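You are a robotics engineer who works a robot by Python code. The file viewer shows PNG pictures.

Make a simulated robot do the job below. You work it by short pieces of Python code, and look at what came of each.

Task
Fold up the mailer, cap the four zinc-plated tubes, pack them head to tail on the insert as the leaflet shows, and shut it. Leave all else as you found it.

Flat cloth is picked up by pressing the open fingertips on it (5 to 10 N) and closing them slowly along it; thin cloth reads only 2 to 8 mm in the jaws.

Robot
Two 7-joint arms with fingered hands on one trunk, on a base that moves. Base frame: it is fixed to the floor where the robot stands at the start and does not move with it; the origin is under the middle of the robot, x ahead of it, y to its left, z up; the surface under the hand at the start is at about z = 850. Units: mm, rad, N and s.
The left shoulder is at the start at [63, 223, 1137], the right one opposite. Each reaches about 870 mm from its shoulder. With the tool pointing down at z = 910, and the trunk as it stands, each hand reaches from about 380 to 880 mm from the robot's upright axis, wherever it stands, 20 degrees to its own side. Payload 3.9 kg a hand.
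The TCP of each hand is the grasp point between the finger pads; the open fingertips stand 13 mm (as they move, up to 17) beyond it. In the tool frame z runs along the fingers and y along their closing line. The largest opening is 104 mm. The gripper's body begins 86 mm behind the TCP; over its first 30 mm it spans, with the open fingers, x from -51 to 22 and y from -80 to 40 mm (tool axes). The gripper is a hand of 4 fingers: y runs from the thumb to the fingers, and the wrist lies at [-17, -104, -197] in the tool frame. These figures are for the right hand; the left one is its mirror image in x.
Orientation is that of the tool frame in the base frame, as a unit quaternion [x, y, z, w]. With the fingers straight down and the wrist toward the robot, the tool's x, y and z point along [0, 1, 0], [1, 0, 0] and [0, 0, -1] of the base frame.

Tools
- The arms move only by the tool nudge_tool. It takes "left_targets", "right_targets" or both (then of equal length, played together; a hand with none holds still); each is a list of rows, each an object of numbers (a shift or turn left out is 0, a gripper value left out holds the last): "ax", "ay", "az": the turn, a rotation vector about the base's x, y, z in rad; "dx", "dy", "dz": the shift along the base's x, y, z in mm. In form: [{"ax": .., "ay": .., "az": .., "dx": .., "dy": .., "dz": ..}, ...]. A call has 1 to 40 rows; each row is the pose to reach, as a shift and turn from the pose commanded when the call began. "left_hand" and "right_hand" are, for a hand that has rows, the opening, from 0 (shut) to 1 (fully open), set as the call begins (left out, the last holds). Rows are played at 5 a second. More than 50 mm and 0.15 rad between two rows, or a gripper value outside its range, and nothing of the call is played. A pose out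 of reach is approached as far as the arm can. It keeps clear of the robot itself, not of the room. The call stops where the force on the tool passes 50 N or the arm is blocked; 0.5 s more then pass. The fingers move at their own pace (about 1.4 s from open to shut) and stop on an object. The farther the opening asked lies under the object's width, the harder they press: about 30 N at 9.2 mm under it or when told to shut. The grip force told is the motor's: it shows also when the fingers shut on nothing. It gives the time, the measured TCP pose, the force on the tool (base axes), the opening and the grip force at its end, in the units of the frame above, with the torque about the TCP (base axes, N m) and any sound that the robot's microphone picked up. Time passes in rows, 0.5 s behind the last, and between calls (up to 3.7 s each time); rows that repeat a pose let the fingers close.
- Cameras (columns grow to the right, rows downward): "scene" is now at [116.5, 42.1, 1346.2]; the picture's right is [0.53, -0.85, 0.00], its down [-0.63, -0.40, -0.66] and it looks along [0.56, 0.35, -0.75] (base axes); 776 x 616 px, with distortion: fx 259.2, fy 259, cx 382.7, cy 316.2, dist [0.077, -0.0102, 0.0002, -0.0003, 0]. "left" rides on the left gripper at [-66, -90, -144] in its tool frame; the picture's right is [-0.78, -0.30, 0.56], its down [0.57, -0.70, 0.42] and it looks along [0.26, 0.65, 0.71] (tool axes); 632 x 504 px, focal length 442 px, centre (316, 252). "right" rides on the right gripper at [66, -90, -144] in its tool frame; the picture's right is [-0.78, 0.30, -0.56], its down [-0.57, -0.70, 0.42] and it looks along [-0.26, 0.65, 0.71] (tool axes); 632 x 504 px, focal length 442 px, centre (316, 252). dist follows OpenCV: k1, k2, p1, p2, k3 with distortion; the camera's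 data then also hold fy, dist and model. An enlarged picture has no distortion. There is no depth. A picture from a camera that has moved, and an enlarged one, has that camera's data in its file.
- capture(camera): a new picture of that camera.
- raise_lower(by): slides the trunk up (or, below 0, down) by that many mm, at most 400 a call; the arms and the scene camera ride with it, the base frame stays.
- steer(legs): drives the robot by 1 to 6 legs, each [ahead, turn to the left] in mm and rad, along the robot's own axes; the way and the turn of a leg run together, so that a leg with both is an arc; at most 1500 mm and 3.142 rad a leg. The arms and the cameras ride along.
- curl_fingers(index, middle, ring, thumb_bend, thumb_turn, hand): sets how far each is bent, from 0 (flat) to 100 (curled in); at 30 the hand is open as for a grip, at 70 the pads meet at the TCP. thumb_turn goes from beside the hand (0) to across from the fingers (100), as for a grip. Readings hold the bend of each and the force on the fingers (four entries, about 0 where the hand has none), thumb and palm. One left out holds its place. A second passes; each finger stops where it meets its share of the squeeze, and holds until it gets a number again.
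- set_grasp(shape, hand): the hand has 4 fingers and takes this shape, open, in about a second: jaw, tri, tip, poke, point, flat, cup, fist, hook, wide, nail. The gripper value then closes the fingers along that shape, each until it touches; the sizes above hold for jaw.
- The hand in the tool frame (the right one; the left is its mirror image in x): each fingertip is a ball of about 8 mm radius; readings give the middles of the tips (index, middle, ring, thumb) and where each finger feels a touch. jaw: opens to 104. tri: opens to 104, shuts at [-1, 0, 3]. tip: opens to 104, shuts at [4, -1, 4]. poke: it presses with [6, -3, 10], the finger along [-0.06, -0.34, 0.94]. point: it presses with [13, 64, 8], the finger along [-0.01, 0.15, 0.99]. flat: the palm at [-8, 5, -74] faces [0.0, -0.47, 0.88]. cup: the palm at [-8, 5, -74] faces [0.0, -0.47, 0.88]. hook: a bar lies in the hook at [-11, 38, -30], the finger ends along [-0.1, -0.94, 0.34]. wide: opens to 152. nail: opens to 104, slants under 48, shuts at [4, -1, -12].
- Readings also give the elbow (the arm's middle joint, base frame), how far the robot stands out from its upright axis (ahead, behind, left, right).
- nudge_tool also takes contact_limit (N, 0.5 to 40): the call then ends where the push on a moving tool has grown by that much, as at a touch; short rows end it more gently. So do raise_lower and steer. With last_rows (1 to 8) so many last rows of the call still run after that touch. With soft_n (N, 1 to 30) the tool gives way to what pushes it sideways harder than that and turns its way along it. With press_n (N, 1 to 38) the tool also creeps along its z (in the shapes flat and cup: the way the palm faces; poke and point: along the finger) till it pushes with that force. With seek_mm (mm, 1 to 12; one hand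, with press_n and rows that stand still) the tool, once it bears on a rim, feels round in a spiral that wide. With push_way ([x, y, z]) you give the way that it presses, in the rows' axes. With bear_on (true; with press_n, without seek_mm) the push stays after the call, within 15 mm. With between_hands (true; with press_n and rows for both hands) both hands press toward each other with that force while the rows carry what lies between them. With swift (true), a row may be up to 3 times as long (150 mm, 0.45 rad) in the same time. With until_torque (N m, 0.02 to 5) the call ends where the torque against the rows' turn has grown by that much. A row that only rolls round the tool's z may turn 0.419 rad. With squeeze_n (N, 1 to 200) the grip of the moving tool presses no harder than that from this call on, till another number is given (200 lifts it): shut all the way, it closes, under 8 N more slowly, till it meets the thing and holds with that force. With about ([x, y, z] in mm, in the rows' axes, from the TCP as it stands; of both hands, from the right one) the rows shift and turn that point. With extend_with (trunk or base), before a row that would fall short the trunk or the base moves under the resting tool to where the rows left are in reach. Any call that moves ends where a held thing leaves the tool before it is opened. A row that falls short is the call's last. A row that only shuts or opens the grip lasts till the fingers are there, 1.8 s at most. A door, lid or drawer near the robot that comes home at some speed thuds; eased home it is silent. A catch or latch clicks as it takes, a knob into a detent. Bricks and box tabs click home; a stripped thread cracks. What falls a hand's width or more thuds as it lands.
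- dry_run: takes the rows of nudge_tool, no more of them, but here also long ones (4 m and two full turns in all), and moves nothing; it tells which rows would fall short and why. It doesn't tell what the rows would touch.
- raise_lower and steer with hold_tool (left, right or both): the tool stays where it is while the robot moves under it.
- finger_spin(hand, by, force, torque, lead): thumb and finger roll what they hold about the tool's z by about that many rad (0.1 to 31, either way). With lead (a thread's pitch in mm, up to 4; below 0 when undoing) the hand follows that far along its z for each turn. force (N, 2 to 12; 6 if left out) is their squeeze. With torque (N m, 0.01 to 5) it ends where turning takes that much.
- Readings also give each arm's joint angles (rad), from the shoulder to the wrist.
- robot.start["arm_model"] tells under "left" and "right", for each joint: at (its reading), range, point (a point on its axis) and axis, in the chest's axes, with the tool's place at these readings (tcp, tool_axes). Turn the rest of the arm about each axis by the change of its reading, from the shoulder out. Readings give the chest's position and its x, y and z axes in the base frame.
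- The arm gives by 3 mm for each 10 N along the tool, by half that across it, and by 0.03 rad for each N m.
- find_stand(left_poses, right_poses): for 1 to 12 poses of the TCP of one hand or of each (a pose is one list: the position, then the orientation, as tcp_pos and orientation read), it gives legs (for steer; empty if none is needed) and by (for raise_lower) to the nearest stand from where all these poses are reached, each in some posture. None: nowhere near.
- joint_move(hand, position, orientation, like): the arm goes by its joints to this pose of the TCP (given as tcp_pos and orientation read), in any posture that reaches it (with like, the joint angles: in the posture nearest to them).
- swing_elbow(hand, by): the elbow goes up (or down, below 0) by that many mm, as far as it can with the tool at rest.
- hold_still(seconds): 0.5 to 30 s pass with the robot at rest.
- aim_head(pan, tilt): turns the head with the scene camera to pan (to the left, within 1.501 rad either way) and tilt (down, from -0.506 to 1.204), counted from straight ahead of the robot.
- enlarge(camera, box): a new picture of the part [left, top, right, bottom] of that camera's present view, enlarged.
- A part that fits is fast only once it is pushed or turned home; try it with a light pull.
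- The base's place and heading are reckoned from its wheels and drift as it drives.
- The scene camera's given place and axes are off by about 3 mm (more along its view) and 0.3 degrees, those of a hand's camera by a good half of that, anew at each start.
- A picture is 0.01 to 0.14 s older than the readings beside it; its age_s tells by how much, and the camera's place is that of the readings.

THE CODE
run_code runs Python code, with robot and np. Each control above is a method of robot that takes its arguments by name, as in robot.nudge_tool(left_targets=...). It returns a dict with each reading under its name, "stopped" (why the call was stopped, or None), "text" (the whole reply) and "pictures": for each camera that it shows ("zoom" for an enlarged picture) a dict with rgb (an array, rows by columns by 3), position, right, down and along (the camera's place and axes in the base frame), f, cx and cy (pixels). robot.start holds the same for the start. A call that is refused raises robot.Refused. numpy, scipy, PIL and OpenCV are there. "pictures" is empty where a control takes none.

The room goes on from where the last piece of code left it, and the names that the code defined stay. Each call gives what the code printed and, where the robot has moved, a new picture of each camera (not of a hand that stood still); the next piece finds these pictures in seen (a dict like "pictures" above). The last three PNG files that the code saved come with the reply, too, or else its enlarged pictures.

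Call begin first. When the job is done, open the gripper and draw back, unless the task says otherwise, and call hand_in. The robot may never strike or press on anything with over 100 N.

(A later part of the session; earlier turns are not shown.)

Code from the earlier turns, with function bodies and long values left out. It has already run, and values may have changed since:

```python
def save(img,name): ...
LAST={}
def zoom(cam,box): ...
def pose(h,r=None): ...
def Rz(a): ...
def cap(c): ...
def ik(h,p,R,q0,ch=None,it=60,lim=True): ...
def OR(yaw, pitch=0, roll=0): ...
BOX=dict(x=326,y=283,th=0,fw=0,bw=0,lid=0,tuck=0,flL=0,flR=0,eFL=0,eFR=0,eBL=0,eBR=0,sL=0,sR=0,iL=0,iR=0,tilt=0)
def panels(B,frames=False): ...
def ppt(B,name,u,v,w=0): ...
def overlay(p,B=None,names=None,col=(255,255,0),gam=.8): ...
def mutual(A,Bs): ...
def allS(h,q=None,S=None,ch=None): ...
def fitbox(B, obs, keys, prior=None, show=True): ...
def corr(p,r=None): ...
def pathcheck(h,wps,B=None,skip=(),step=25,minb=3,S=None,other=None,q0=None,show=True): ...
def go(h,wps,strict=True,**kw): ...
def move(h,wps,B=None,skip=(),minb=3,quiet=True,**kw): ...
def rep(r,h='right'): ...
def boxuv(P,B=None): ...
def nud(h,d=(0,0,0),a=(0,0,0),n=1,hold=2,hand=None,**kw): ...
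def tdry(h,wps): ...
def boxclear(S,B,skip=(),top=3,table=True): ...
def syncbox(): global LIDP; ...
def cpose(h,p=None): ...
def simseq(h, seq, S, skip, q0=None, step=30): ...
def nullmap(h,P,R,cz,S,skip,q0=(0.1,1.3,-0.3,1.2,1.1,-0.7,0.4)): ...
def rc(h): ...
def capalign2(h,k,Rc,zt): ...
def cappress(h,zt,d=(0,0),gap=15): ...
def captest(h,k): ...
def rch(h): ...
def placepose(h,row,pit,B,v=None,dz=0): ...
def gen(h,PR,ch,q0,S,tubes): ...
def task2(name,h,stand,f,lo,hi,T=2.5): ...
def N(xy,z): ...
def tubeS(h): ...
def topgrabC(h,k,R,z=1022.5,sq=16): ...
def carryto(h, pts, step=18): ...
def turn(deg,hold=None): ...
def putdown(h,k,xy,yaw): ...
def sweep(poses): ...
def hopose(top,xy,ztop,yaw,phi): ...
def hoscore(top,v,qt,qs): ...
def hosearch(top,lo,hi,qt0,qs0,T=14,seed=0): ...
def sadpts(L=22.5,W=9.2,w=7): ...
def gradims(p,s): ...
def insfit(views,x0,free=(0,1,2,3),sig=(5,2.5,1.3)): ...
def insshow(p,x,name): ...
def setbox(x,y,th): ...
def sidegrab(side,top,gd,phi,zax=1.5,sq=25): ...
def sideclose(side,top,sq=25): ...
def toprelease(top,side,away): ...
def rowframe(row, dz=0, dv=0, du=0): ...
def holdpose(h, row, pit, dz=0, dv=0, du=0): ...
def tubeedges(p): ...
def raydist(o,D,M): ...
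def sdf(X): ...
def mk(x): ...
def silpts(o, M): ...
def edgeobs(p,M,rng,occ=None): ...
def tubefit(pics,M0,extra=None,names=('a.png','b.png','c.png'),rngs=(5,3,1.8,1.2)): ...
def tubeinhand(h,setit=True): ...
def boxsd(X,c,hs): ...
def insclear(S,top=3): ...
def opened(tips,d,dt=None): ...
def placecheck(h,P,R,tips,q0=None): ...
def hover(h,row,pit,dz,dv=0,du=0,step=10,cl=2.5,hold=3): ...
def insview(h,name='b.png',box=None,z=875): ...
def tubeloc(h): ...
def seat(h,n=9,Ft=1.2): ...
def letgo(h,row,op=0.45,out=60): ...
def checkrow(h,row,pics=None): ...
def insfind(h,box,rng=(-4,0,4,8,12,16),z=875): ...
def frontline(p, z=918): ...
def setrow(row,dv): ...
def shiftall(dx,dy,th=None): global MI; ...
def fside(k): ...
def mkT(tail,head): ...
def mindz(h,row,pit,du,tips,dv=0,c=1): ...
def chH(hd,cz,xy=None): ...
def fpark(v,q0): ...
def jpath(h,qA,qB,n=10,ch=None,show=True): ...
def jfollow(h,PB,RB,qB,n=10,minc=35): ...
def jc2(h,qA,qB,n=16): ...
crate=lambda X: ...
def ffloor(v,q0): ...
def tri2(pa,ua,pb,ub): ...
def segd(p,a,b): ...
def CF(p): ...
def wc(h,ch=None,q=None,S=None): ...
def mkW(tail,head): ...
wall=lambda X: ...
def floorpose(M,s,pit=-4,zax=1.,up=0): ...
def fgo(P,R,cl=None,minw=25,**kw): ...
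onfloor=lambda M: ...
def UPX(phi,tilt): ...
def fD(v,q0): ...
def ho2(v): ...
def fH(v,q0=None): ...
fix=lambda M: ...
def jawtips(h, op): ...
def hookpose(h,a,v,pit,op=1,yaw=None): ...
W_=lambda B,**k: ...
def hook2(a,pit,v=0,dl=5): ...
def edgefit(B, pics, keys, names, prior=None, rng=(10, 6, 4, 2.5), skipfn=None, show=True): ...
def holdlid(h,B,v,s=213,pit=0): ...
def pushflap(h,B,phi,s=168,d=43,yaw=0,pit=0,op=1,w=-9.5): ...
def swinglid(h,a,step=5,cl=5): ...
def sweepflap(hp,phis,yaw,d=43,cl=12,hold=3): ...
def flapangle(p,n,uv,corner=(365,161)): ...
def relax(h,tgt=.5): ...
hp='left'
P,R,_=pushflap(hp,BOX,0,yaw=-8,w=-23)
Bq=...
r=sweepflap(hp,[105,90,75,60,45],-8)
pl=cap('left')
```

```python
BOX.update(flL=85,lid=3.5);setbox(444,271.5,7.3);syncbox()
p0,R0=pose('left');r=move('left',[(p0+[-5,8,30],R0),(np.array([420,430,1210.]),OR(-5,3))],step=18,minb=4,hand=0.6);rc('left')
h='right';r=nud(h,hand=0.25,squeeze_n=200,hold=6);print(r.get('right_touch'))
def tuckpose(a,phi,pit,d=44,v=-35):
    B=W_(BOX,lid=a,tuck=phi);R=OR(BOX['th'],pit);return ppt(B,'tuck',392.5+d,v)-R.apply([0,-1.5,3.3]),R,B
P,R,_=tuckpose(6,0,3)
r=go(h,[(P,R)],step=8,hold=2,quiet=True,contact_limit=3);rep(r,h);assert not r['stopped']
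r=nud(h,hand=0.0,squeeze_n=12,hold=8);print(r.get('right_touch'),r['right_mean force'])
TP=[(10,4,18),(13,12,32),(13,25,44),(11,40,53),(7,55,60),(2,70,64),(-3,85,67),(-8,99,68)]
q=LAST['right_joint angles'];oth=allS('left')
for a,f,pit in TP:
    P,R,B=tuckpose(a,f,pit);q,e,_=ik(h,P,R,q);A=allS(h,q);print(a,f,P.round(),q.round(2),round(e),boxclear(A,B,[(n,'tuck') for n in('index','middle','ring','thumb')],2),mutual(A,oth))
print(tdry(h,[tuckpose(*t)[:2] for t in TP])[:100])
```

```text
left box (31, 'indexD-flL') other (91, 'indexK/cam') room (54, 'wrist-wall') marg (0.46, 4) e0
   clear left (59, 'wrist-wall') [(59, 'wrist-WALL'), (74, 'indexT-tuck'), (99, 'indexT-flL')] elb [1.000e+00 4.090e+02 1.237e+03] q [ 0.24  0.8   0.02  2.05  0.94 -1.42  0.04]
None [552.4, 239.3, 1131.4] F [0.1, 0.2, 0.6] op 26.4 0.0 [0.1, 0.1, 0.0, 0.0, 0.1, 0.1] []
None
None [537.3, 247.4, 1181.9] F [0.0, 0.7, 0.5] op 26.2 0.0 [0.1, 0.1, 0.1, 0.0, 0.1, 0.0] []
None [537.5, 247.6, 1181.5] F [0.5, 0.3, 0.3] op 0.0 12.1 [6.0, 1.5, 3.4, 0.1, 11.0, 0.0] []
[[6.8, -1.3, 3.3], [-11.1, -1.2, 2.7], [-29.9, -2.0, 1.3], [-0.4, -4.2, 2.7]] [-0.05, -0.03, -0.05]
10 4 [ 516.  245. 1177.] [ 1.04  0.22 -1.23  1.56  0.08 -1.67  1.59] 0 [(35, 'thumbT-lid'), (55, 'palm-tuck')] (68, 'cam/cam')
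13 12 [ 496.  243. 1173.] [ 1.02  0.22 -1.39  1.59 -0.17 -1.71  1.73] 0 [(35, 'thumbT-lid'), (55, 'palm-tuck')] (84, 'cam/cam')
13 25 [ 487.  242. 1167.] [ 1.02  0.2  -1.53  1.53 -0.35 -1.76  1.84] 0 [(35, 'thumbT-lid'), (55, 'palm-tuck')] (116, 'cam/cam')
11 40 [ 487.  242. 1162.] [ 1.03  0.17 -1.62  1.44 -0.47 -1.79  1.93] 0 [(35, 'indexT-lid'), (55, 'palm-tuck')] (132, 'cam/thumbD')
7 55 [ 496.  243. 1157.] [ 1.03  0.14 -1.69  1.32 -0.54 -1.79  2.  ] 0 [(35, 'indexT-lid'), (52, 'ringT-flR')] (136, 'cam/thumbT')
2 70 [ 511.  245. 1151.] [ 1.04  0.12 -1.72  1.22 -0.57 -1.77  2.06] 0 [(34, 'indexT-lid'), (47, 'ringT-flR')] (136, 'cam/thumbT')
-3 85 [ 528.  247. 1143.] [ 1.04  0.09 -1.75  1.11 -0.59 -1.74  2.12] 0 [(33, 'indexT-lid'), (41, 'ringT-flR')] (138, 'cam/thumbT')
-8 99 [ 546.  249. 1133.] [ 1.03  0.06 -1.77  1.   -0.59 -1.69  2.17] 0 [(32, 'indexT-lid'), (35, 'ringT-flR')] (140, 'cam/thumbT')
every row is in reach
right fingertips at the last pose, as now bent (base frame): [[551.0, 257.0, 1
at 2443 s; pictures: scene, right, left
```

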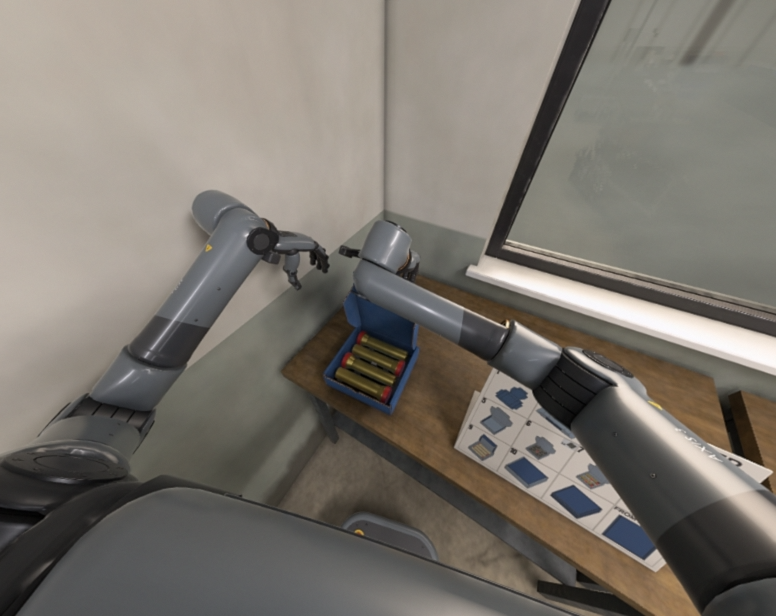

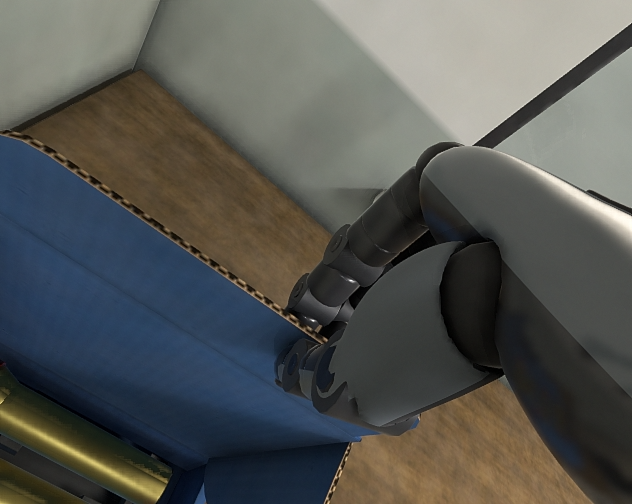

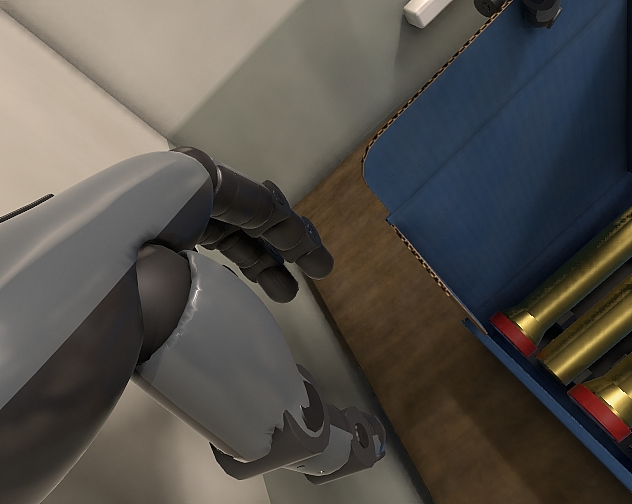

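```python
off=np.array([0,0,.3])
def steer(ts,cl=8):
    wps=[(tuckpose(*t)[0]+off,tuckpose(*t)[1]) for t in ts]
    r=go(h,wps,step=4,astep=.05,hold=3,quiet=True,contact_limit=cl);rep(r,h);print(r.get('right_mean force'),r.get('right_touch'));return r
r=steer(TP[:3]);rc(h)
pl=cap('left');save(overlay(pl,tuckpose(*TP[2])[2],names=('lid','tuck','flL')),'a.png')
```

```text
None [485.0, 240.6, 1169.9] F [-2.1, -0.3, 6.1] op 0.0 11.7 [6.2, 2.4, 6.5, 0.0, 14.9, 0.0] []
[-2.19, -1.16, 5.62] [[7.4, -0.6, 2.0], [-10.8, 0.1, 1.7], [-29.9, 1.1, -1.5], [0.7, -4.3, 4.8]]
   clear right (154, 'elbow-leaf') [(44, 'middleD-tuck'), (60, 'indexT-lid'), (68, 'ringT-flR')] elb [ 366. -134. 1269.] q [ 1.03  0.2  -1.53  1.54 -0.34 -1.76  1.85]
at 2448 s; pictures: scene, right, a.png
```

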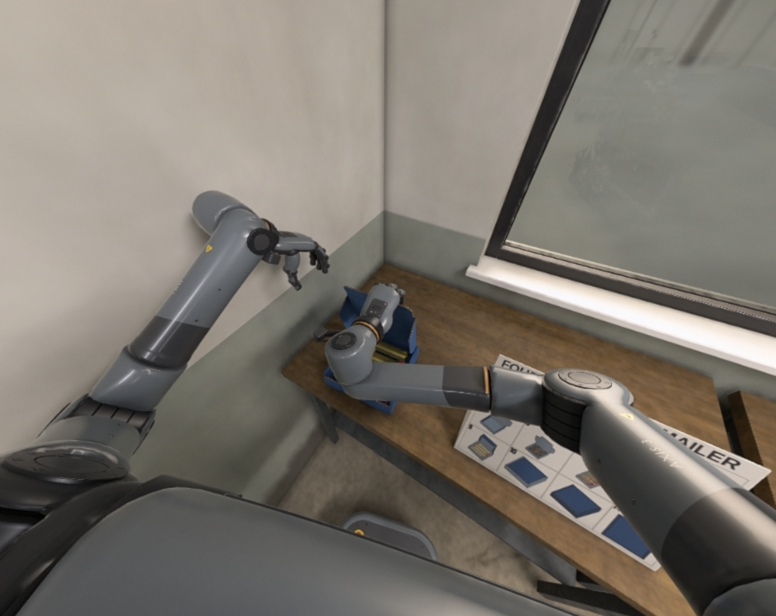

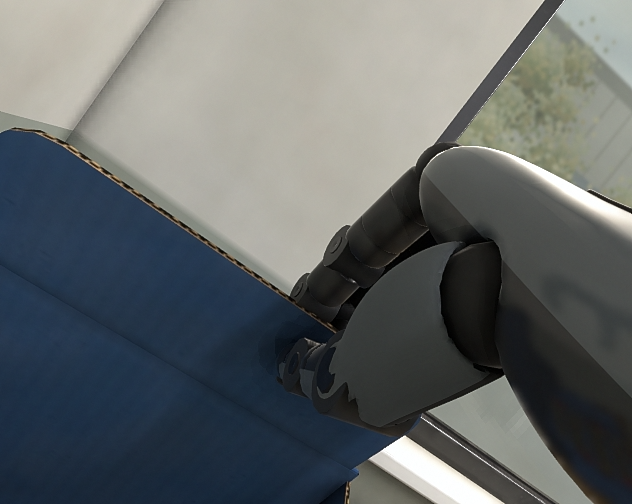

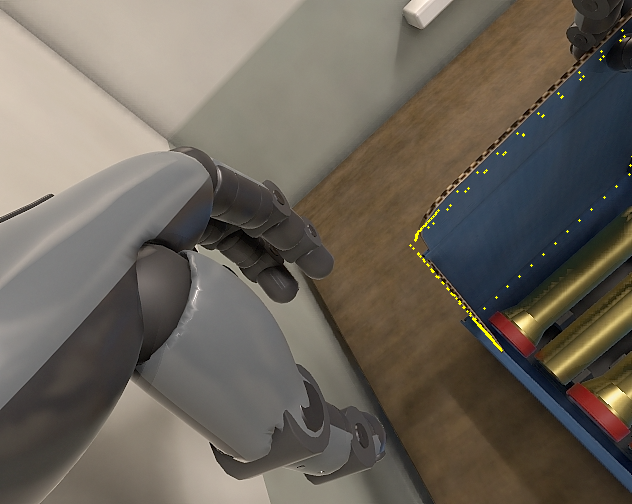

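```python
r=steer(TP[3:5],cl=6);rc(h)
pl=cap('left');save(overlay(pl,tuckpose(*TP[4])[2],names=('lid','tuck','flL')),'a.png')
```

```text
stopped in row 5 (right hand): the force on the tool changed by as much as was asked; the commanded pose now lies on the row's line, as far along as the tool got [483.5, 240.9, 1166.4] F [-1.7, -2.1, 4.2] op 0.0 12.8 [6.7, 2.1, 5.8, 0.0, 14.2, 0.0] []
None [[7.1, -0.4, 2.5], [-11.3, 0.2, 0.6], [-29.2, 0.5, -1.0], [0.0, -3.6, 5.2]]
   clear right (151, 'fore-leaf') [(46, 'middleD-tuck'), (59, 'indexT-lid'), (67, 'ringT-flR')] elb [ 362. -135. 1271.] q [ 1.03  0.18 -1.6   1.48 -0.44 -1.78  1.89]
at 2449 s; pictures: scene, right, a.png
```

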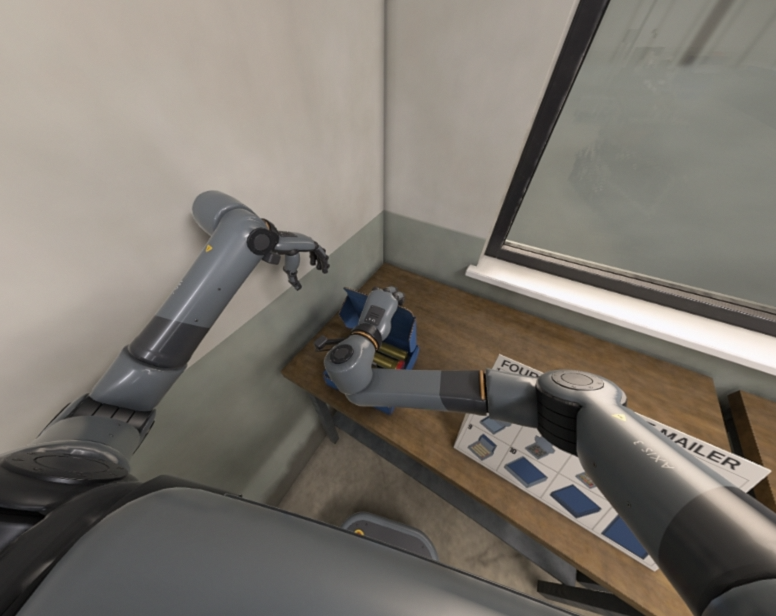

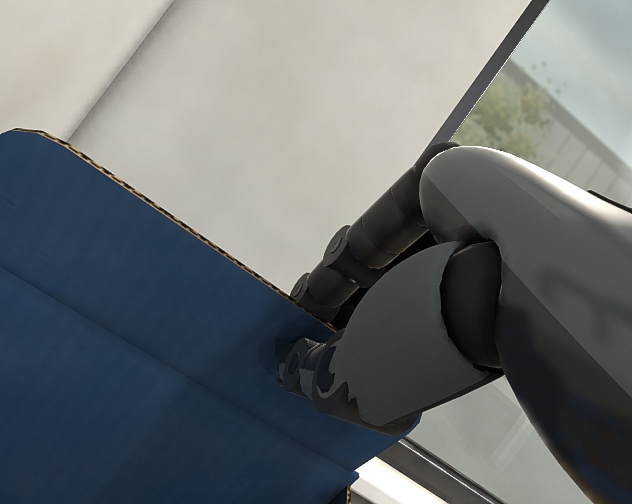

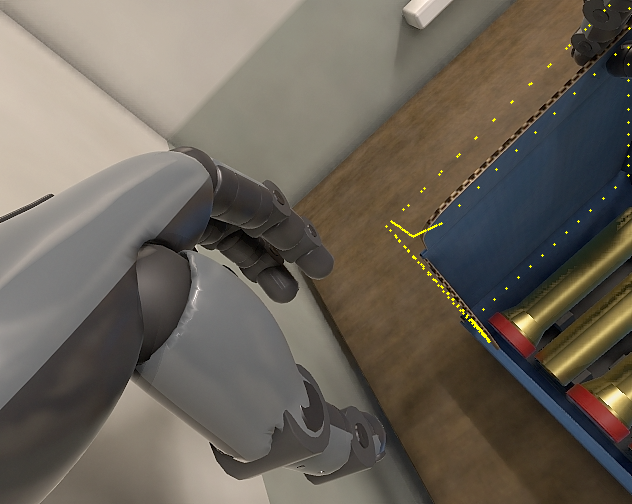

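```python
pz=zoom('left',(380,130,580,380));save(pz['rgb'],'a.png')
pr=cap('right');ps=corr(zoom('scene',(320,265,440,385)));save(ps['rgb'],'b.png')
save(overlay(pr,W_(BOX,lid=15,tuck=15),names=('lid','tuck','flL','flR')),'c.png')
p0,R0=cpose(h);print(boxuv(p0+R0.apply([0,-2,3])),R0.inv().apply(Rz(7.3).apply([1,0,0])))
```

```text
[ 35.21251218 -36.43338015 312.11202332] [-0.00630682  0.63962421  0.76866189]
at 2449 s; pictures: a.png, b.png, c.png
```

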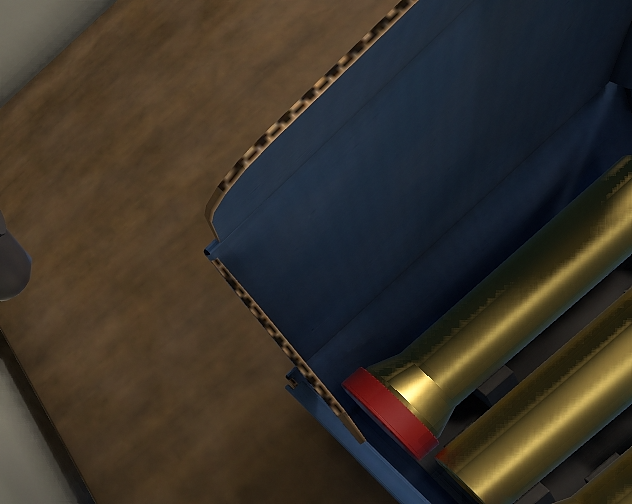

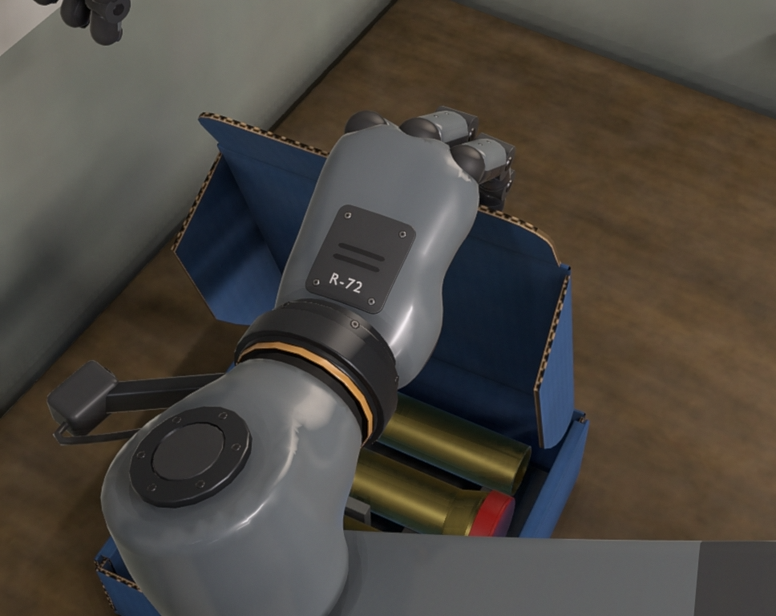

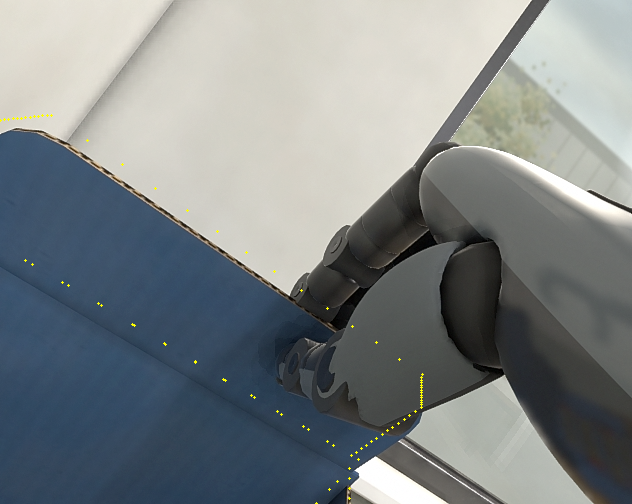

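```python
obs=[(pz,'lid',(392.5,102.5),(208,254)),(pz,'flL',(270,161),(362,440)),(pz,'tuck',(449,93),(215,196)),
(ps,'tuck',(449,93),(201,117)),(ps,'lid',(392.5,102.5),(219,152)),(ps,'lid',(392.5,-102.5),(568,267)),(ps,'flL',(365,161),(174,250)),(ps,'flR',(365,-161),(537,390)),(ps,'flR',(270,-161),(543,446)),
(pr,'lid',(392.5,-102.5),(358,475))]
Bq=fitbox(W_(BOX,lid=15,tuck=12),obs,['x','y','lid','tuck','flL','flR'],prior=dict(x=1,y=1))
save(overlay(pz,Bq,names=('lid','tuck','flL','flR')),'a.png');save(overlay(pr,Bq,names=('lid','tuck','flL','flR')),'c.png')
print(np.linalg.inv(panels(Bq,True)['tuck'])@np.r_[p0+R0.apply([0,-2,3]),1])
```

```text
{'x': 451.2, 'y': 270.9, 'lid': 18.1, 'tuck': 9.9, 'flL': 84.3, 'flR': 84.9} res [ 1.7  1.9  4.3  5.4  1.7 -0.6 -0.8 -3.4 -0.3 -3.5  0.8 -0.2 -0.7 -0.2
  0.1  0.1 -0.3  0.4  1.1 -4.2  7.2 -0.6]
[ 4.36356815e+02 -3.49233783e+01 -1.10348231e-01  1.00000000e+00]
at 2449 s; pictures: a.png, c.png
```

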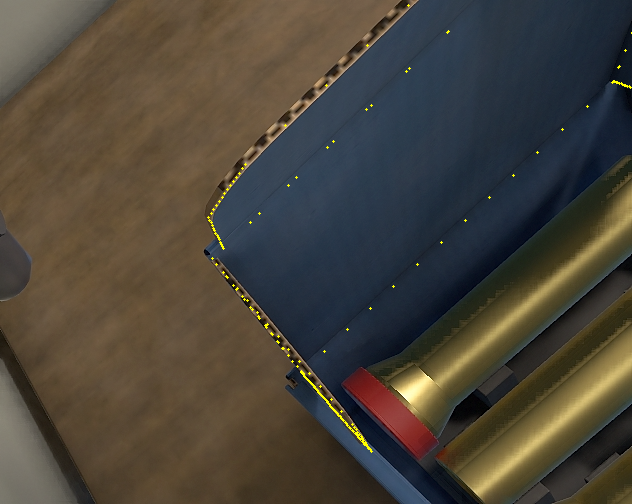

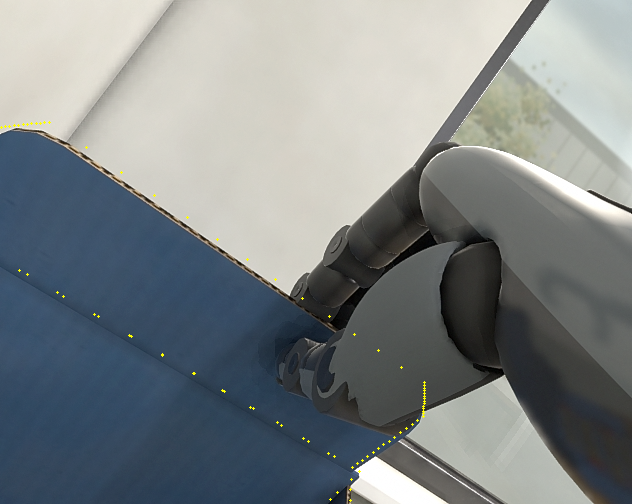

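```python
setbox(450.5,271,7.3);BOX.update(lid=18,tuck=10);syncbox()
r=nud(h,hand=0.0,squeeze_n=20,hold=4)
P,R,_=tuckpose(18,10,50);print(P,cpose(h)[0]);off=np.array([0,cpose(h)[0][1]-P[1],0])
r=steer([(16,22,53),(13,34,57),(10,46,61)],cl=13)
pz=zoom('left',(330,100,580,380));save(overlay(pz,W_(BOX,lid=10,tuck=46),names=('lid','tuck','flL')),'a.png')
```

```text
None [483.3, 241.0, 1166.0] F [-1.4, -3.6, 4.3] op 0.0 20.2 [10.2, 4.3, 7.2, 0.0, 21.3, 0.0] []
[ 481.5089781   239.68632891 1166.5697948 ] [ 482.46838061  239.78929098 1166.1106066 ]
None [492.6, 241.7, 1162.7] F [-3.7, -1.8, 9.3] op 0.0 20.2 [9.8, 5.8, 7.7, 0.0, 18.9, 0.1] []
[-3.24, -1.63, 10.51] [[7.5, 0.1, 3.0], [-11.4, 1.6, 1.0], [-30.2, 0.9, -2.3], [-0.4, -3.4, 3.1]]
at 2452 s; pictures: scene, right, a.png
```

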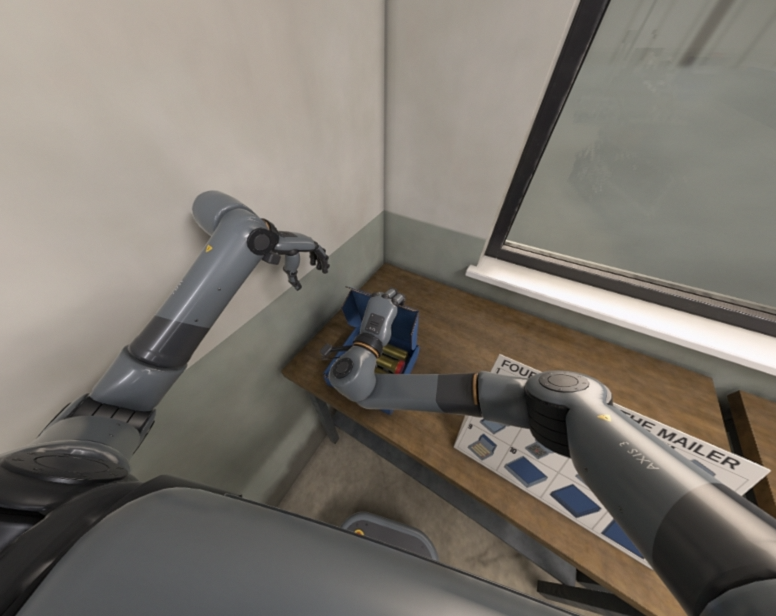

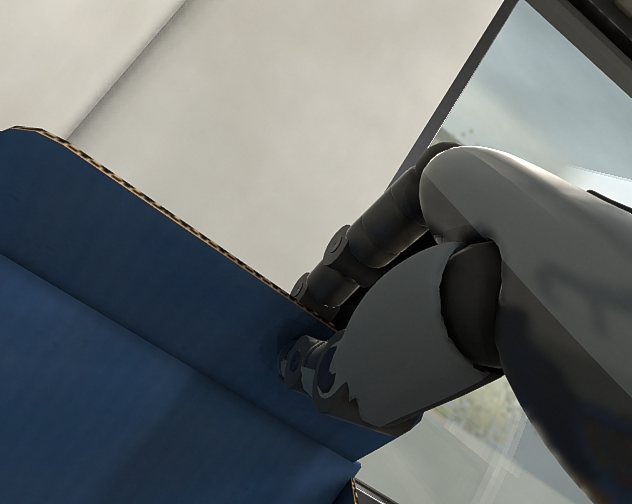

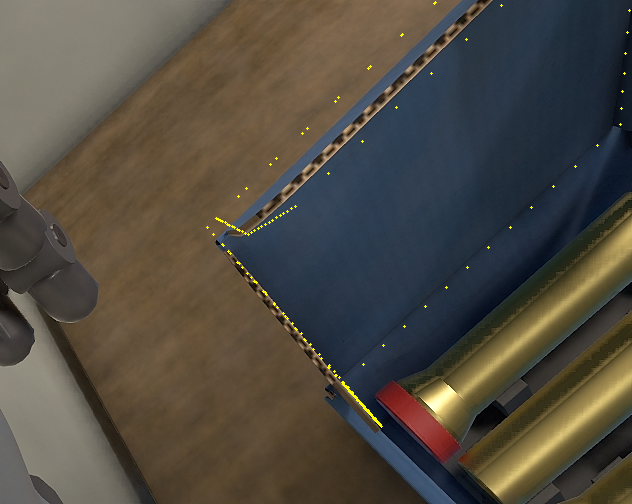

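```python
r=steer([(6,60,64),(1,75,67)],cl=7)
pz=zoom('left',(300,60,580,380));save(overlay(pz,W_(BOX,lid=1,tuck=75),names=('lid','tuck','flL')),'a.png')
if not r['stopped']:
    r=steer([(-4,88,69),(-9,102,71)],cl=7);rc(h)
    pz=zoom('left',(280,20,580,380));save(overlay(pz,W_(BOX,lid=-9,tuck=102),names=('lid','tuck','flL')),'b.png')
```

```text
None [521.3, 245.3, 1146.4] F [-2.0, -0.3, 7.1] op 0.0 19.9 [13.1, 5.6, 3.0, 0.0, 15.6, 0.0] []
[-0.97, -0.71, 6.82] [[7.1, -0.4, 4.9], [-10.8, -0.4, 2.6], [-29.9, -0.9, -0.9], [-0.3, -3.3, 1.7]]
None [556.7, 250.1, 1132.4] F [-0.2, 0.7, 8.9] op 0.0 20.3 [15.6, 9.0, 0.8, 0.0, 16.7, 0.0] []
[0.28, 0.56, 8.55] [[7.6, 1.4, 5.8], [-11.6, 0.6, 7.9], [-30.1, -2.0, 0.1], [0.3, -5.5, -0.4]]
   clear right (118, 'fore-leaf') [(-17, 'palm-tuck'), (-10, 'thumbP-lid'), (43, 'palm-flR')] elb [ 337.  -98. 1260.] q [ 1.03  0.03 -1.79  0.9  -0.62 -1.67  2.22]
at 2458 s; pictures: scene, right, a.png, b.png
```

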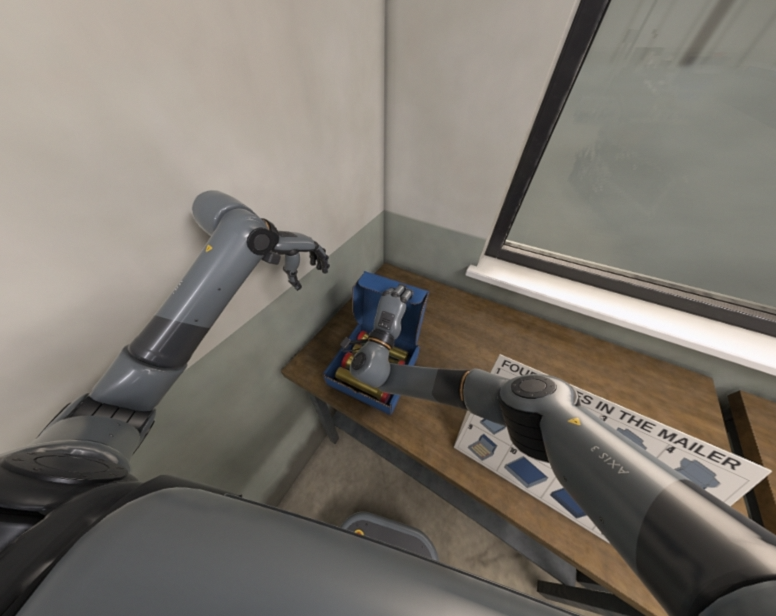

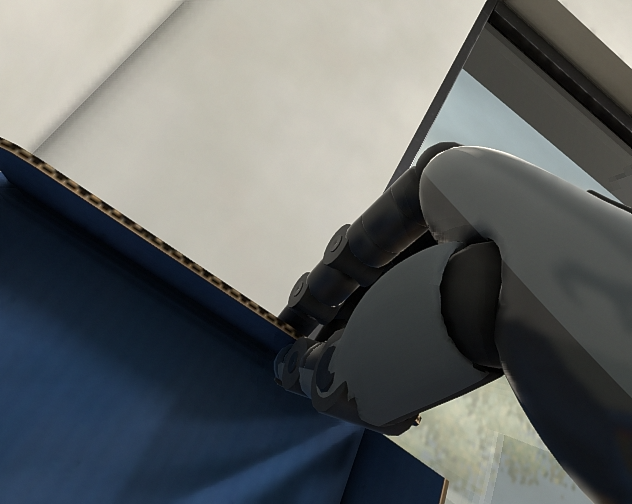

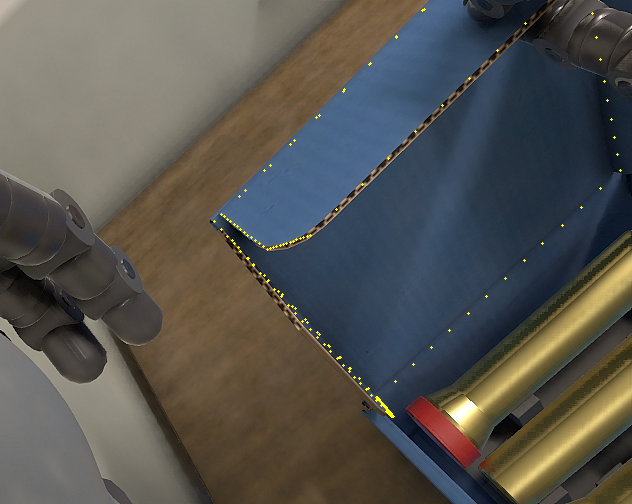

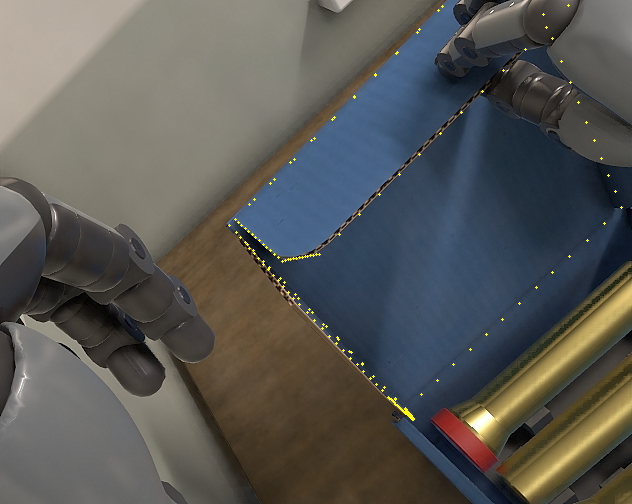

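```python
r=steer([(-13,113,76)],cl=6);BOX.update(lid=-13,tuck=113);syncbox();rc(h)
for t in((-6,98,76),(-1,86,76),(3,76,75),(5,68,72)):
    r=steer([t],cl=12)
    if r['right_mean force'][2]<.5:break
BOX.update(lid=t[0],tuck=t[1]);syncbox()
```

```text
None [572.4, 251.6, 1122.2] F [1.6, 1.7, 10.6] op 0.0 19.6 [16.0, 10.1, 1.8, 0.0, 18.0, 0.0] []
[1.23, 1.77, 10.42] [[6.9, 1.1, 6.2], [-10.7, 2.8, 9.3], [-29.8, 0.4, 1.6], [0.3, -6.6, -4.6]]
   clear right (116, 'fore-leaf') [(-3, 'middleT-tuck'), (29, 'indexT-lid'), (32, 'ringT-flR')] elb [ 313.  -80. 1254.] q [ 1.   -0.07 -1.85  0.65 -0.64 -1.63  2.33]
None [543.5, 248.1, 1131.4] F [-0.9, 1.9, 6.6] op 0.0 19.4 [13.7, 8.2, 1.6, 0.0, 17.0, 0.0] []
[-0.07, 1.82, 6.14] [[6.9, 1.5, 5.8], [-11.3, 1.2, 6.1], [-30.1, -1.0, 0.6], [0.1, -5.1, -2.0]]
None [528.6, 245.5, 1138.3] F [-0.3, 1.7, 2.9] op 0.0 19.8 [11.6, 5.5, 1.4, 0.0, 16.6, 0.0] []
[-0.49, 2.58, 2.17] [[7.5, 0.4, 5.0], [-11.0, -0.9, 3.4], [-30.2, -1.0, 0.6], [0.2, -4.1, 1.9]]
None [511.3, 243.6, 1143.2] F [-0.5, 3.1, 0.5] op 0.0 20.4 [11.2, 5.4, 1.4, 0.0, 17.6, 0.0] []
[-0.26, 2.61, 0.18] [[6.7, -0.7, 4.8], [-11.1, -1.5, 3.1], [-28.7, -0.8, -0.5], [-1.2, -4.2, 2.4]]
at 2466 s; pictures: scene, right
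```

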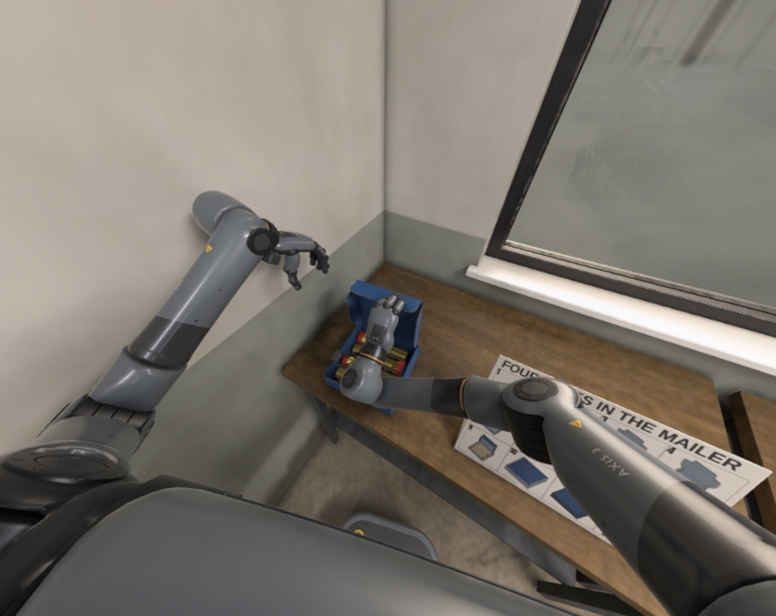

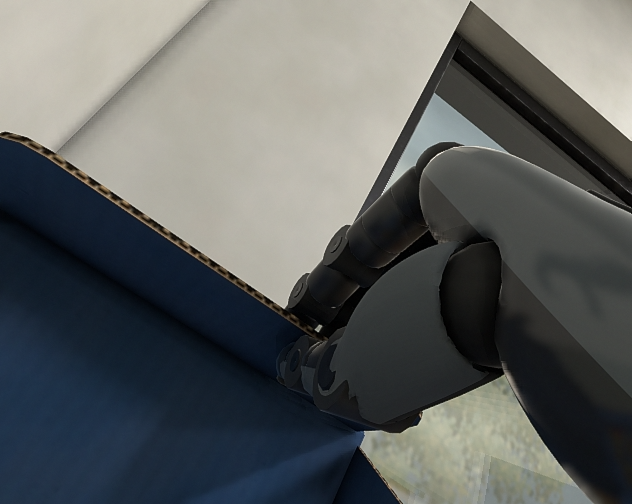

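```python
ps=cap('scene');pl=cap('left');pr=cap('right')
save(overlay(corr(ps),names=('lid','tuck','flL','flR','bw','fw')),'a.png');save(pl['rgb'],'b.png');save(pr['rgb'],'c.png')
rc('left');rc('right')
```

```text
clear left (57, 'wrist-wall') [(57, 'wrist-WALL'), (76, 'indexT-tuck'), (101, 'indexT-flL')] elb [  -0.  410. 1236.] q [ 0.24  0.8   0.02  2.05  0.93 -1.42  0.04]
   clear right (131, 'fore-leaf') [(-4, 'indexT-tuck'), (35, 'indexT-lid'), (46, 'ringT-flR')] elb [ 338. -103. 1258.] q [ 1.02  0.04 -1.82  1.02 -0.68 -1.81  2.16]
at 2466 s; pictures: a.png, b.png, c.png
```

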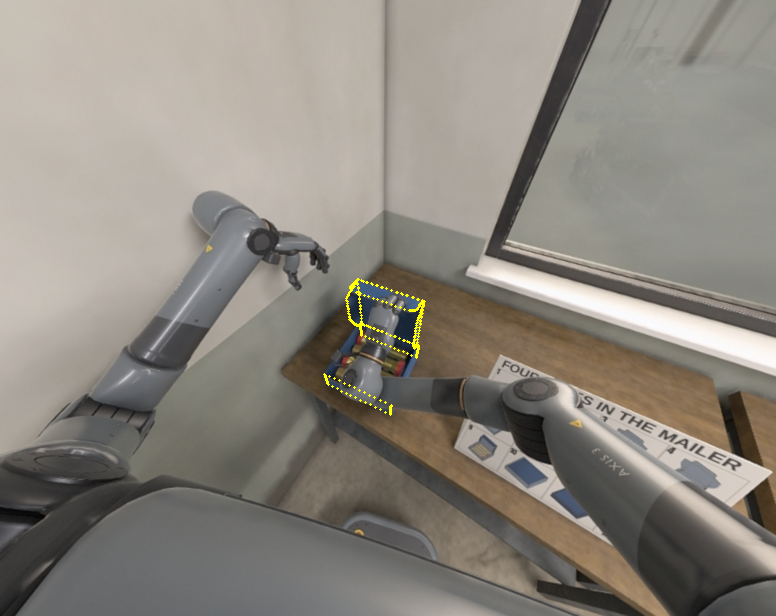

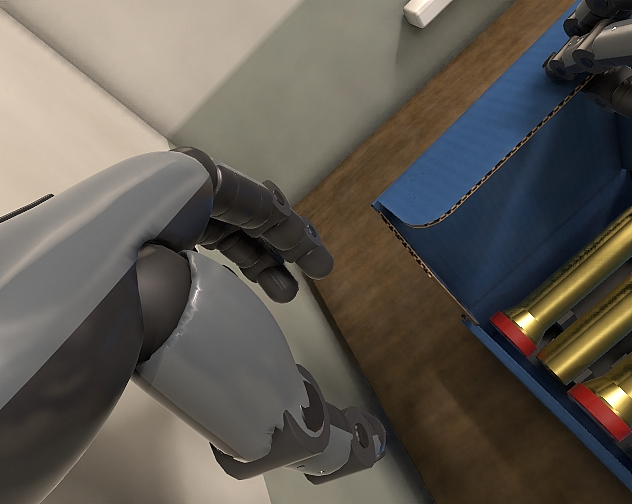

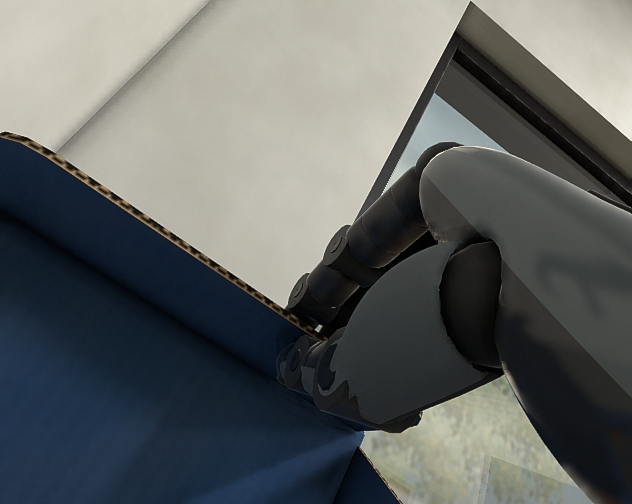

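```python
r=nud('right',hand=.35,squeeze_n=200,hold=6)
p,R=pose('right');z=R.apply([0,0,1])
print(p,z)
c=pathcheck('right',[(p-z*45,R)],skip=(('index','tuck'),('middle','tuck'),('ring','tuck'),('thumb','tuck')))
r=go('right',[(p-z*45,R)],step=8,hold=2,quiet=True,contact_limit=5);rep(r)
rc('right')
```

```text
None [512.2, 243.3, 1144.1] F [-0.6, -0.9, 0.1] op 34.2 0.1 [0.1, 0.0, 0.1, 0.0, 0.1, 0.1] []
[ 512.2  243.3 1144.1] [ 0.95763734  0.12459005 -0.25963058]
right box (59, 'indexT-lid') other (152, 'indexP/indexD') room (136, 'fore-leaf') marg (0.09, 6) e0
None [468.0, 237.2, 1156.0] F [-0.4, 0.0, -0.3] op 34.2 0.2 [0.0, 0.0, 0.1, 0.1, 0.1, 0.0] []
   clear right (141, 'fore-leaf') [(28, 'thumbT-tuck'), (73, 'thumbT-flR'), (81, 'indexT-lid')] elb [ 326. -118. 1238.] q [ 0.92  0.06 -1.72  1.15 -0.85 -1.86  2.02]
at 2471 s; pictures: scene, right
```

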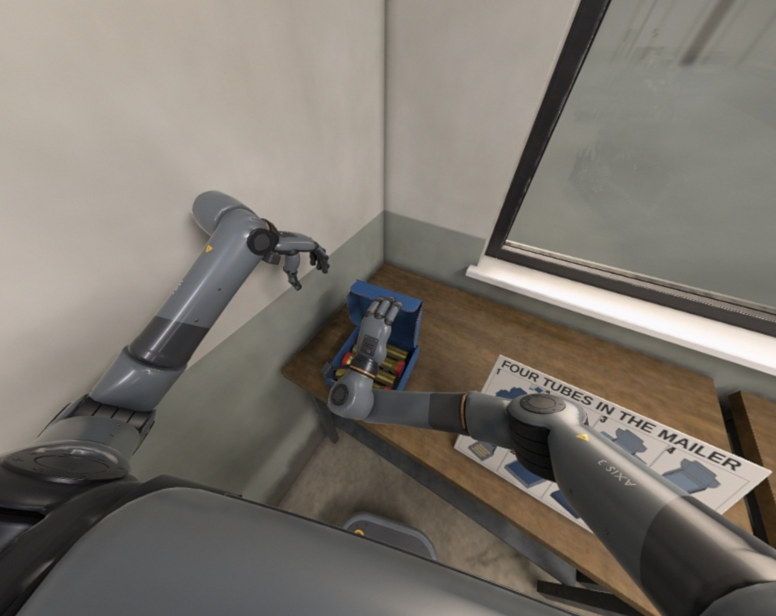

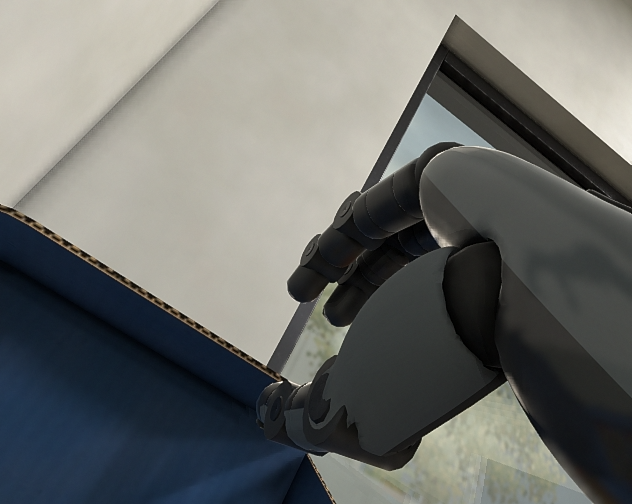

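```python
p,R=pose('right')
wps=[(p+np.array([-15,-40,35]),OR(15,60)),((470,90,1230),OR(40,35)),((510,10,1250),OR(70,8))]
c=pathcheck('right',wps)
print(tdry('right',wps))
```

```text
right box (34, 'thumbT-tuck') other (166, 'indexD/indexD') room (140, 'fore-leaf') marg (0.08, 4) e0
every row is in reach
right fingertips at the last pose, as now bent (base frame): [[512.0, 38.0, 1248.0], [531.0, 31.0, 1249.0], [550.0, 23.0, 1252.0], [502.0, -15.0, 1242.0]]
at 2471 s; pictures: scene
```

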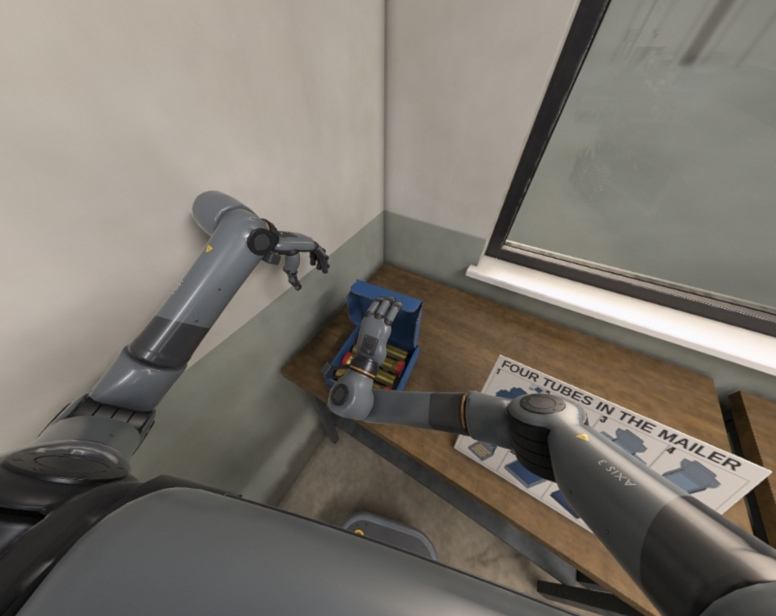

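```python
r=go('right',wps,step=18,hold=2,quiet=True);rep(r);rc('right');rc('left')
ps=zoom('scene',(290,250,470,430));pl=cap('left');pr=cap('right')
save(ps['rgb'],'a.png');save(overlay(pl,names=('lid','tuck','flL','flR','bw','fw','tL','tR')),'b.png');save(overlay(pr,names=('lid','tuck','flL','flR','bw','fw','tL','tR')),'c.png')
```

```text
None [510.7, 10.5, 1250.7] F [-0.9, -0.3, -0.3] op 34.2 0.0 [0.1, 0.1, 0.0, 0.1, 0.0, 0.1] []
   clear right (191, 'palm-leaf') [(123, 'thumbT-LEAF'), (169, 'indexT-tuck'), (184, 'indexT-lid')] elb [ 332. -426. 1521.] q [ 1.58  1.56 -1.66  2.34  1.41 -0.48  0.35]
   clear left (57, 'wrist-wall') [(57, 'wrist-WALL'), (75, 'indexT-tuck'), (101, 'indexT-flL')] elb [  -2.  408. 1236.] q [ 0.24  0.8   0.02  2.05  0.93 -1.42  0.04]
at 2475 s; pictures: scene, right, a.png, b.png, c.png
```

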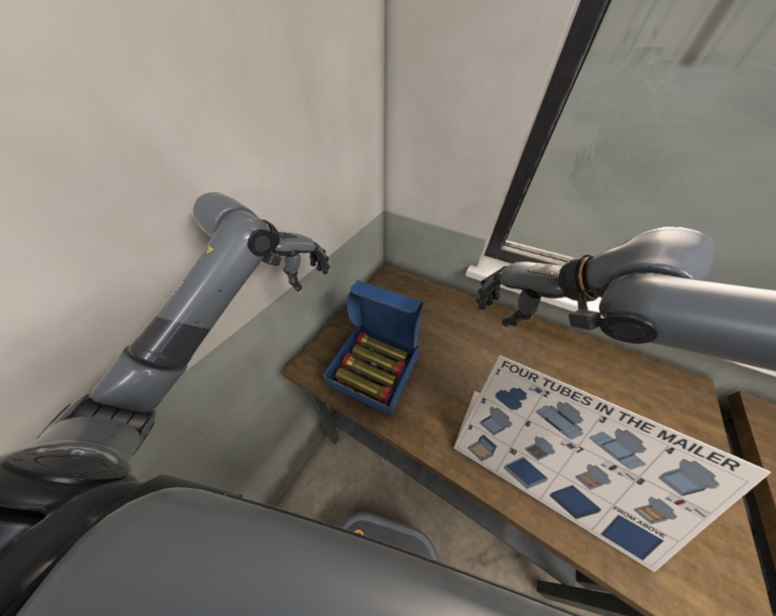

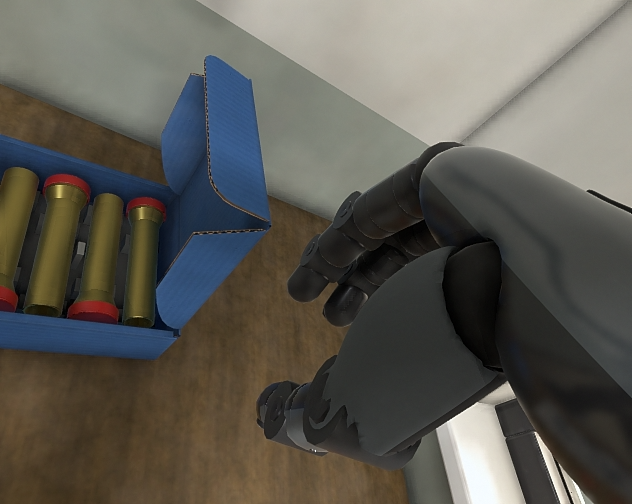

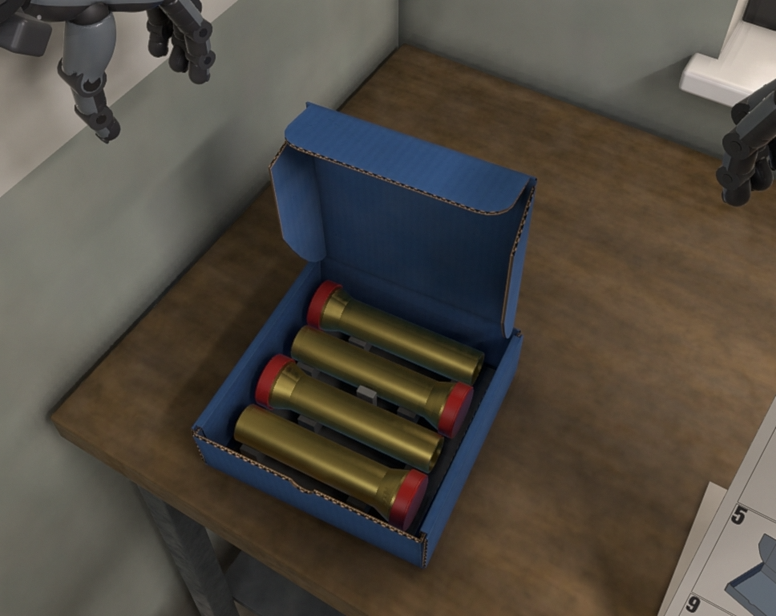

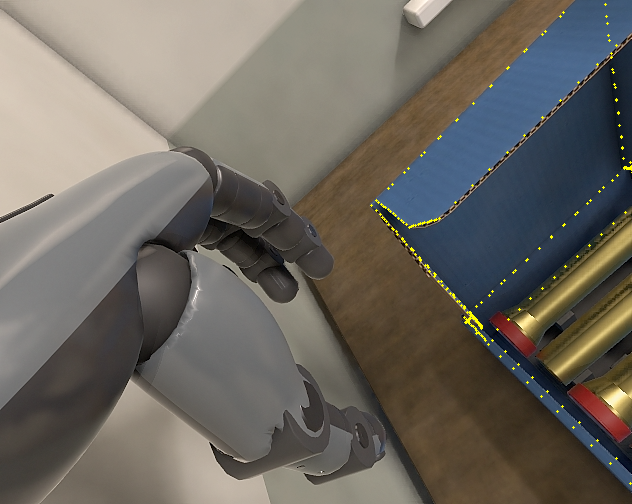

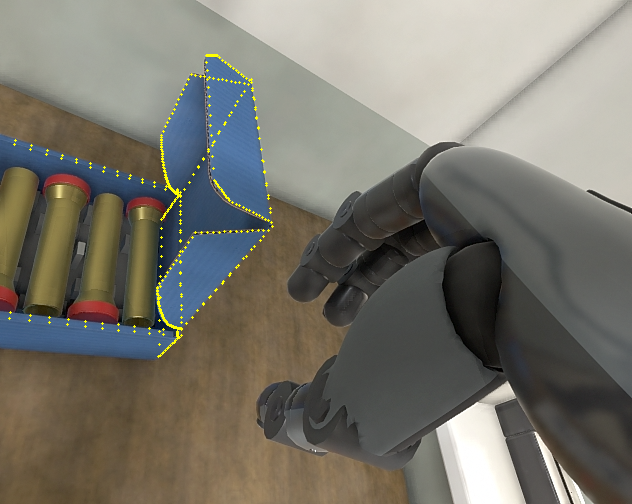

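```python
z1=zoom('scene',(450,420,570,515));z2=zoom('scene',(530,460,680,575))
save(z1['rgb'],'a.png');save(z2['rgb'],'b.png')
Bq=edgefit(BOX,[corr(ps),pl,pr],['lid','tuck','flL','flR'],['tuck','flL','flR'],show=False)
```

```text
{'lid': 3.2, 'tuck': 78.0, 'flL': 85.0, 'flR': 87.3} n [45, 18, 30] med 0.8
at 2475 s; pictures: a.png, b.png
```

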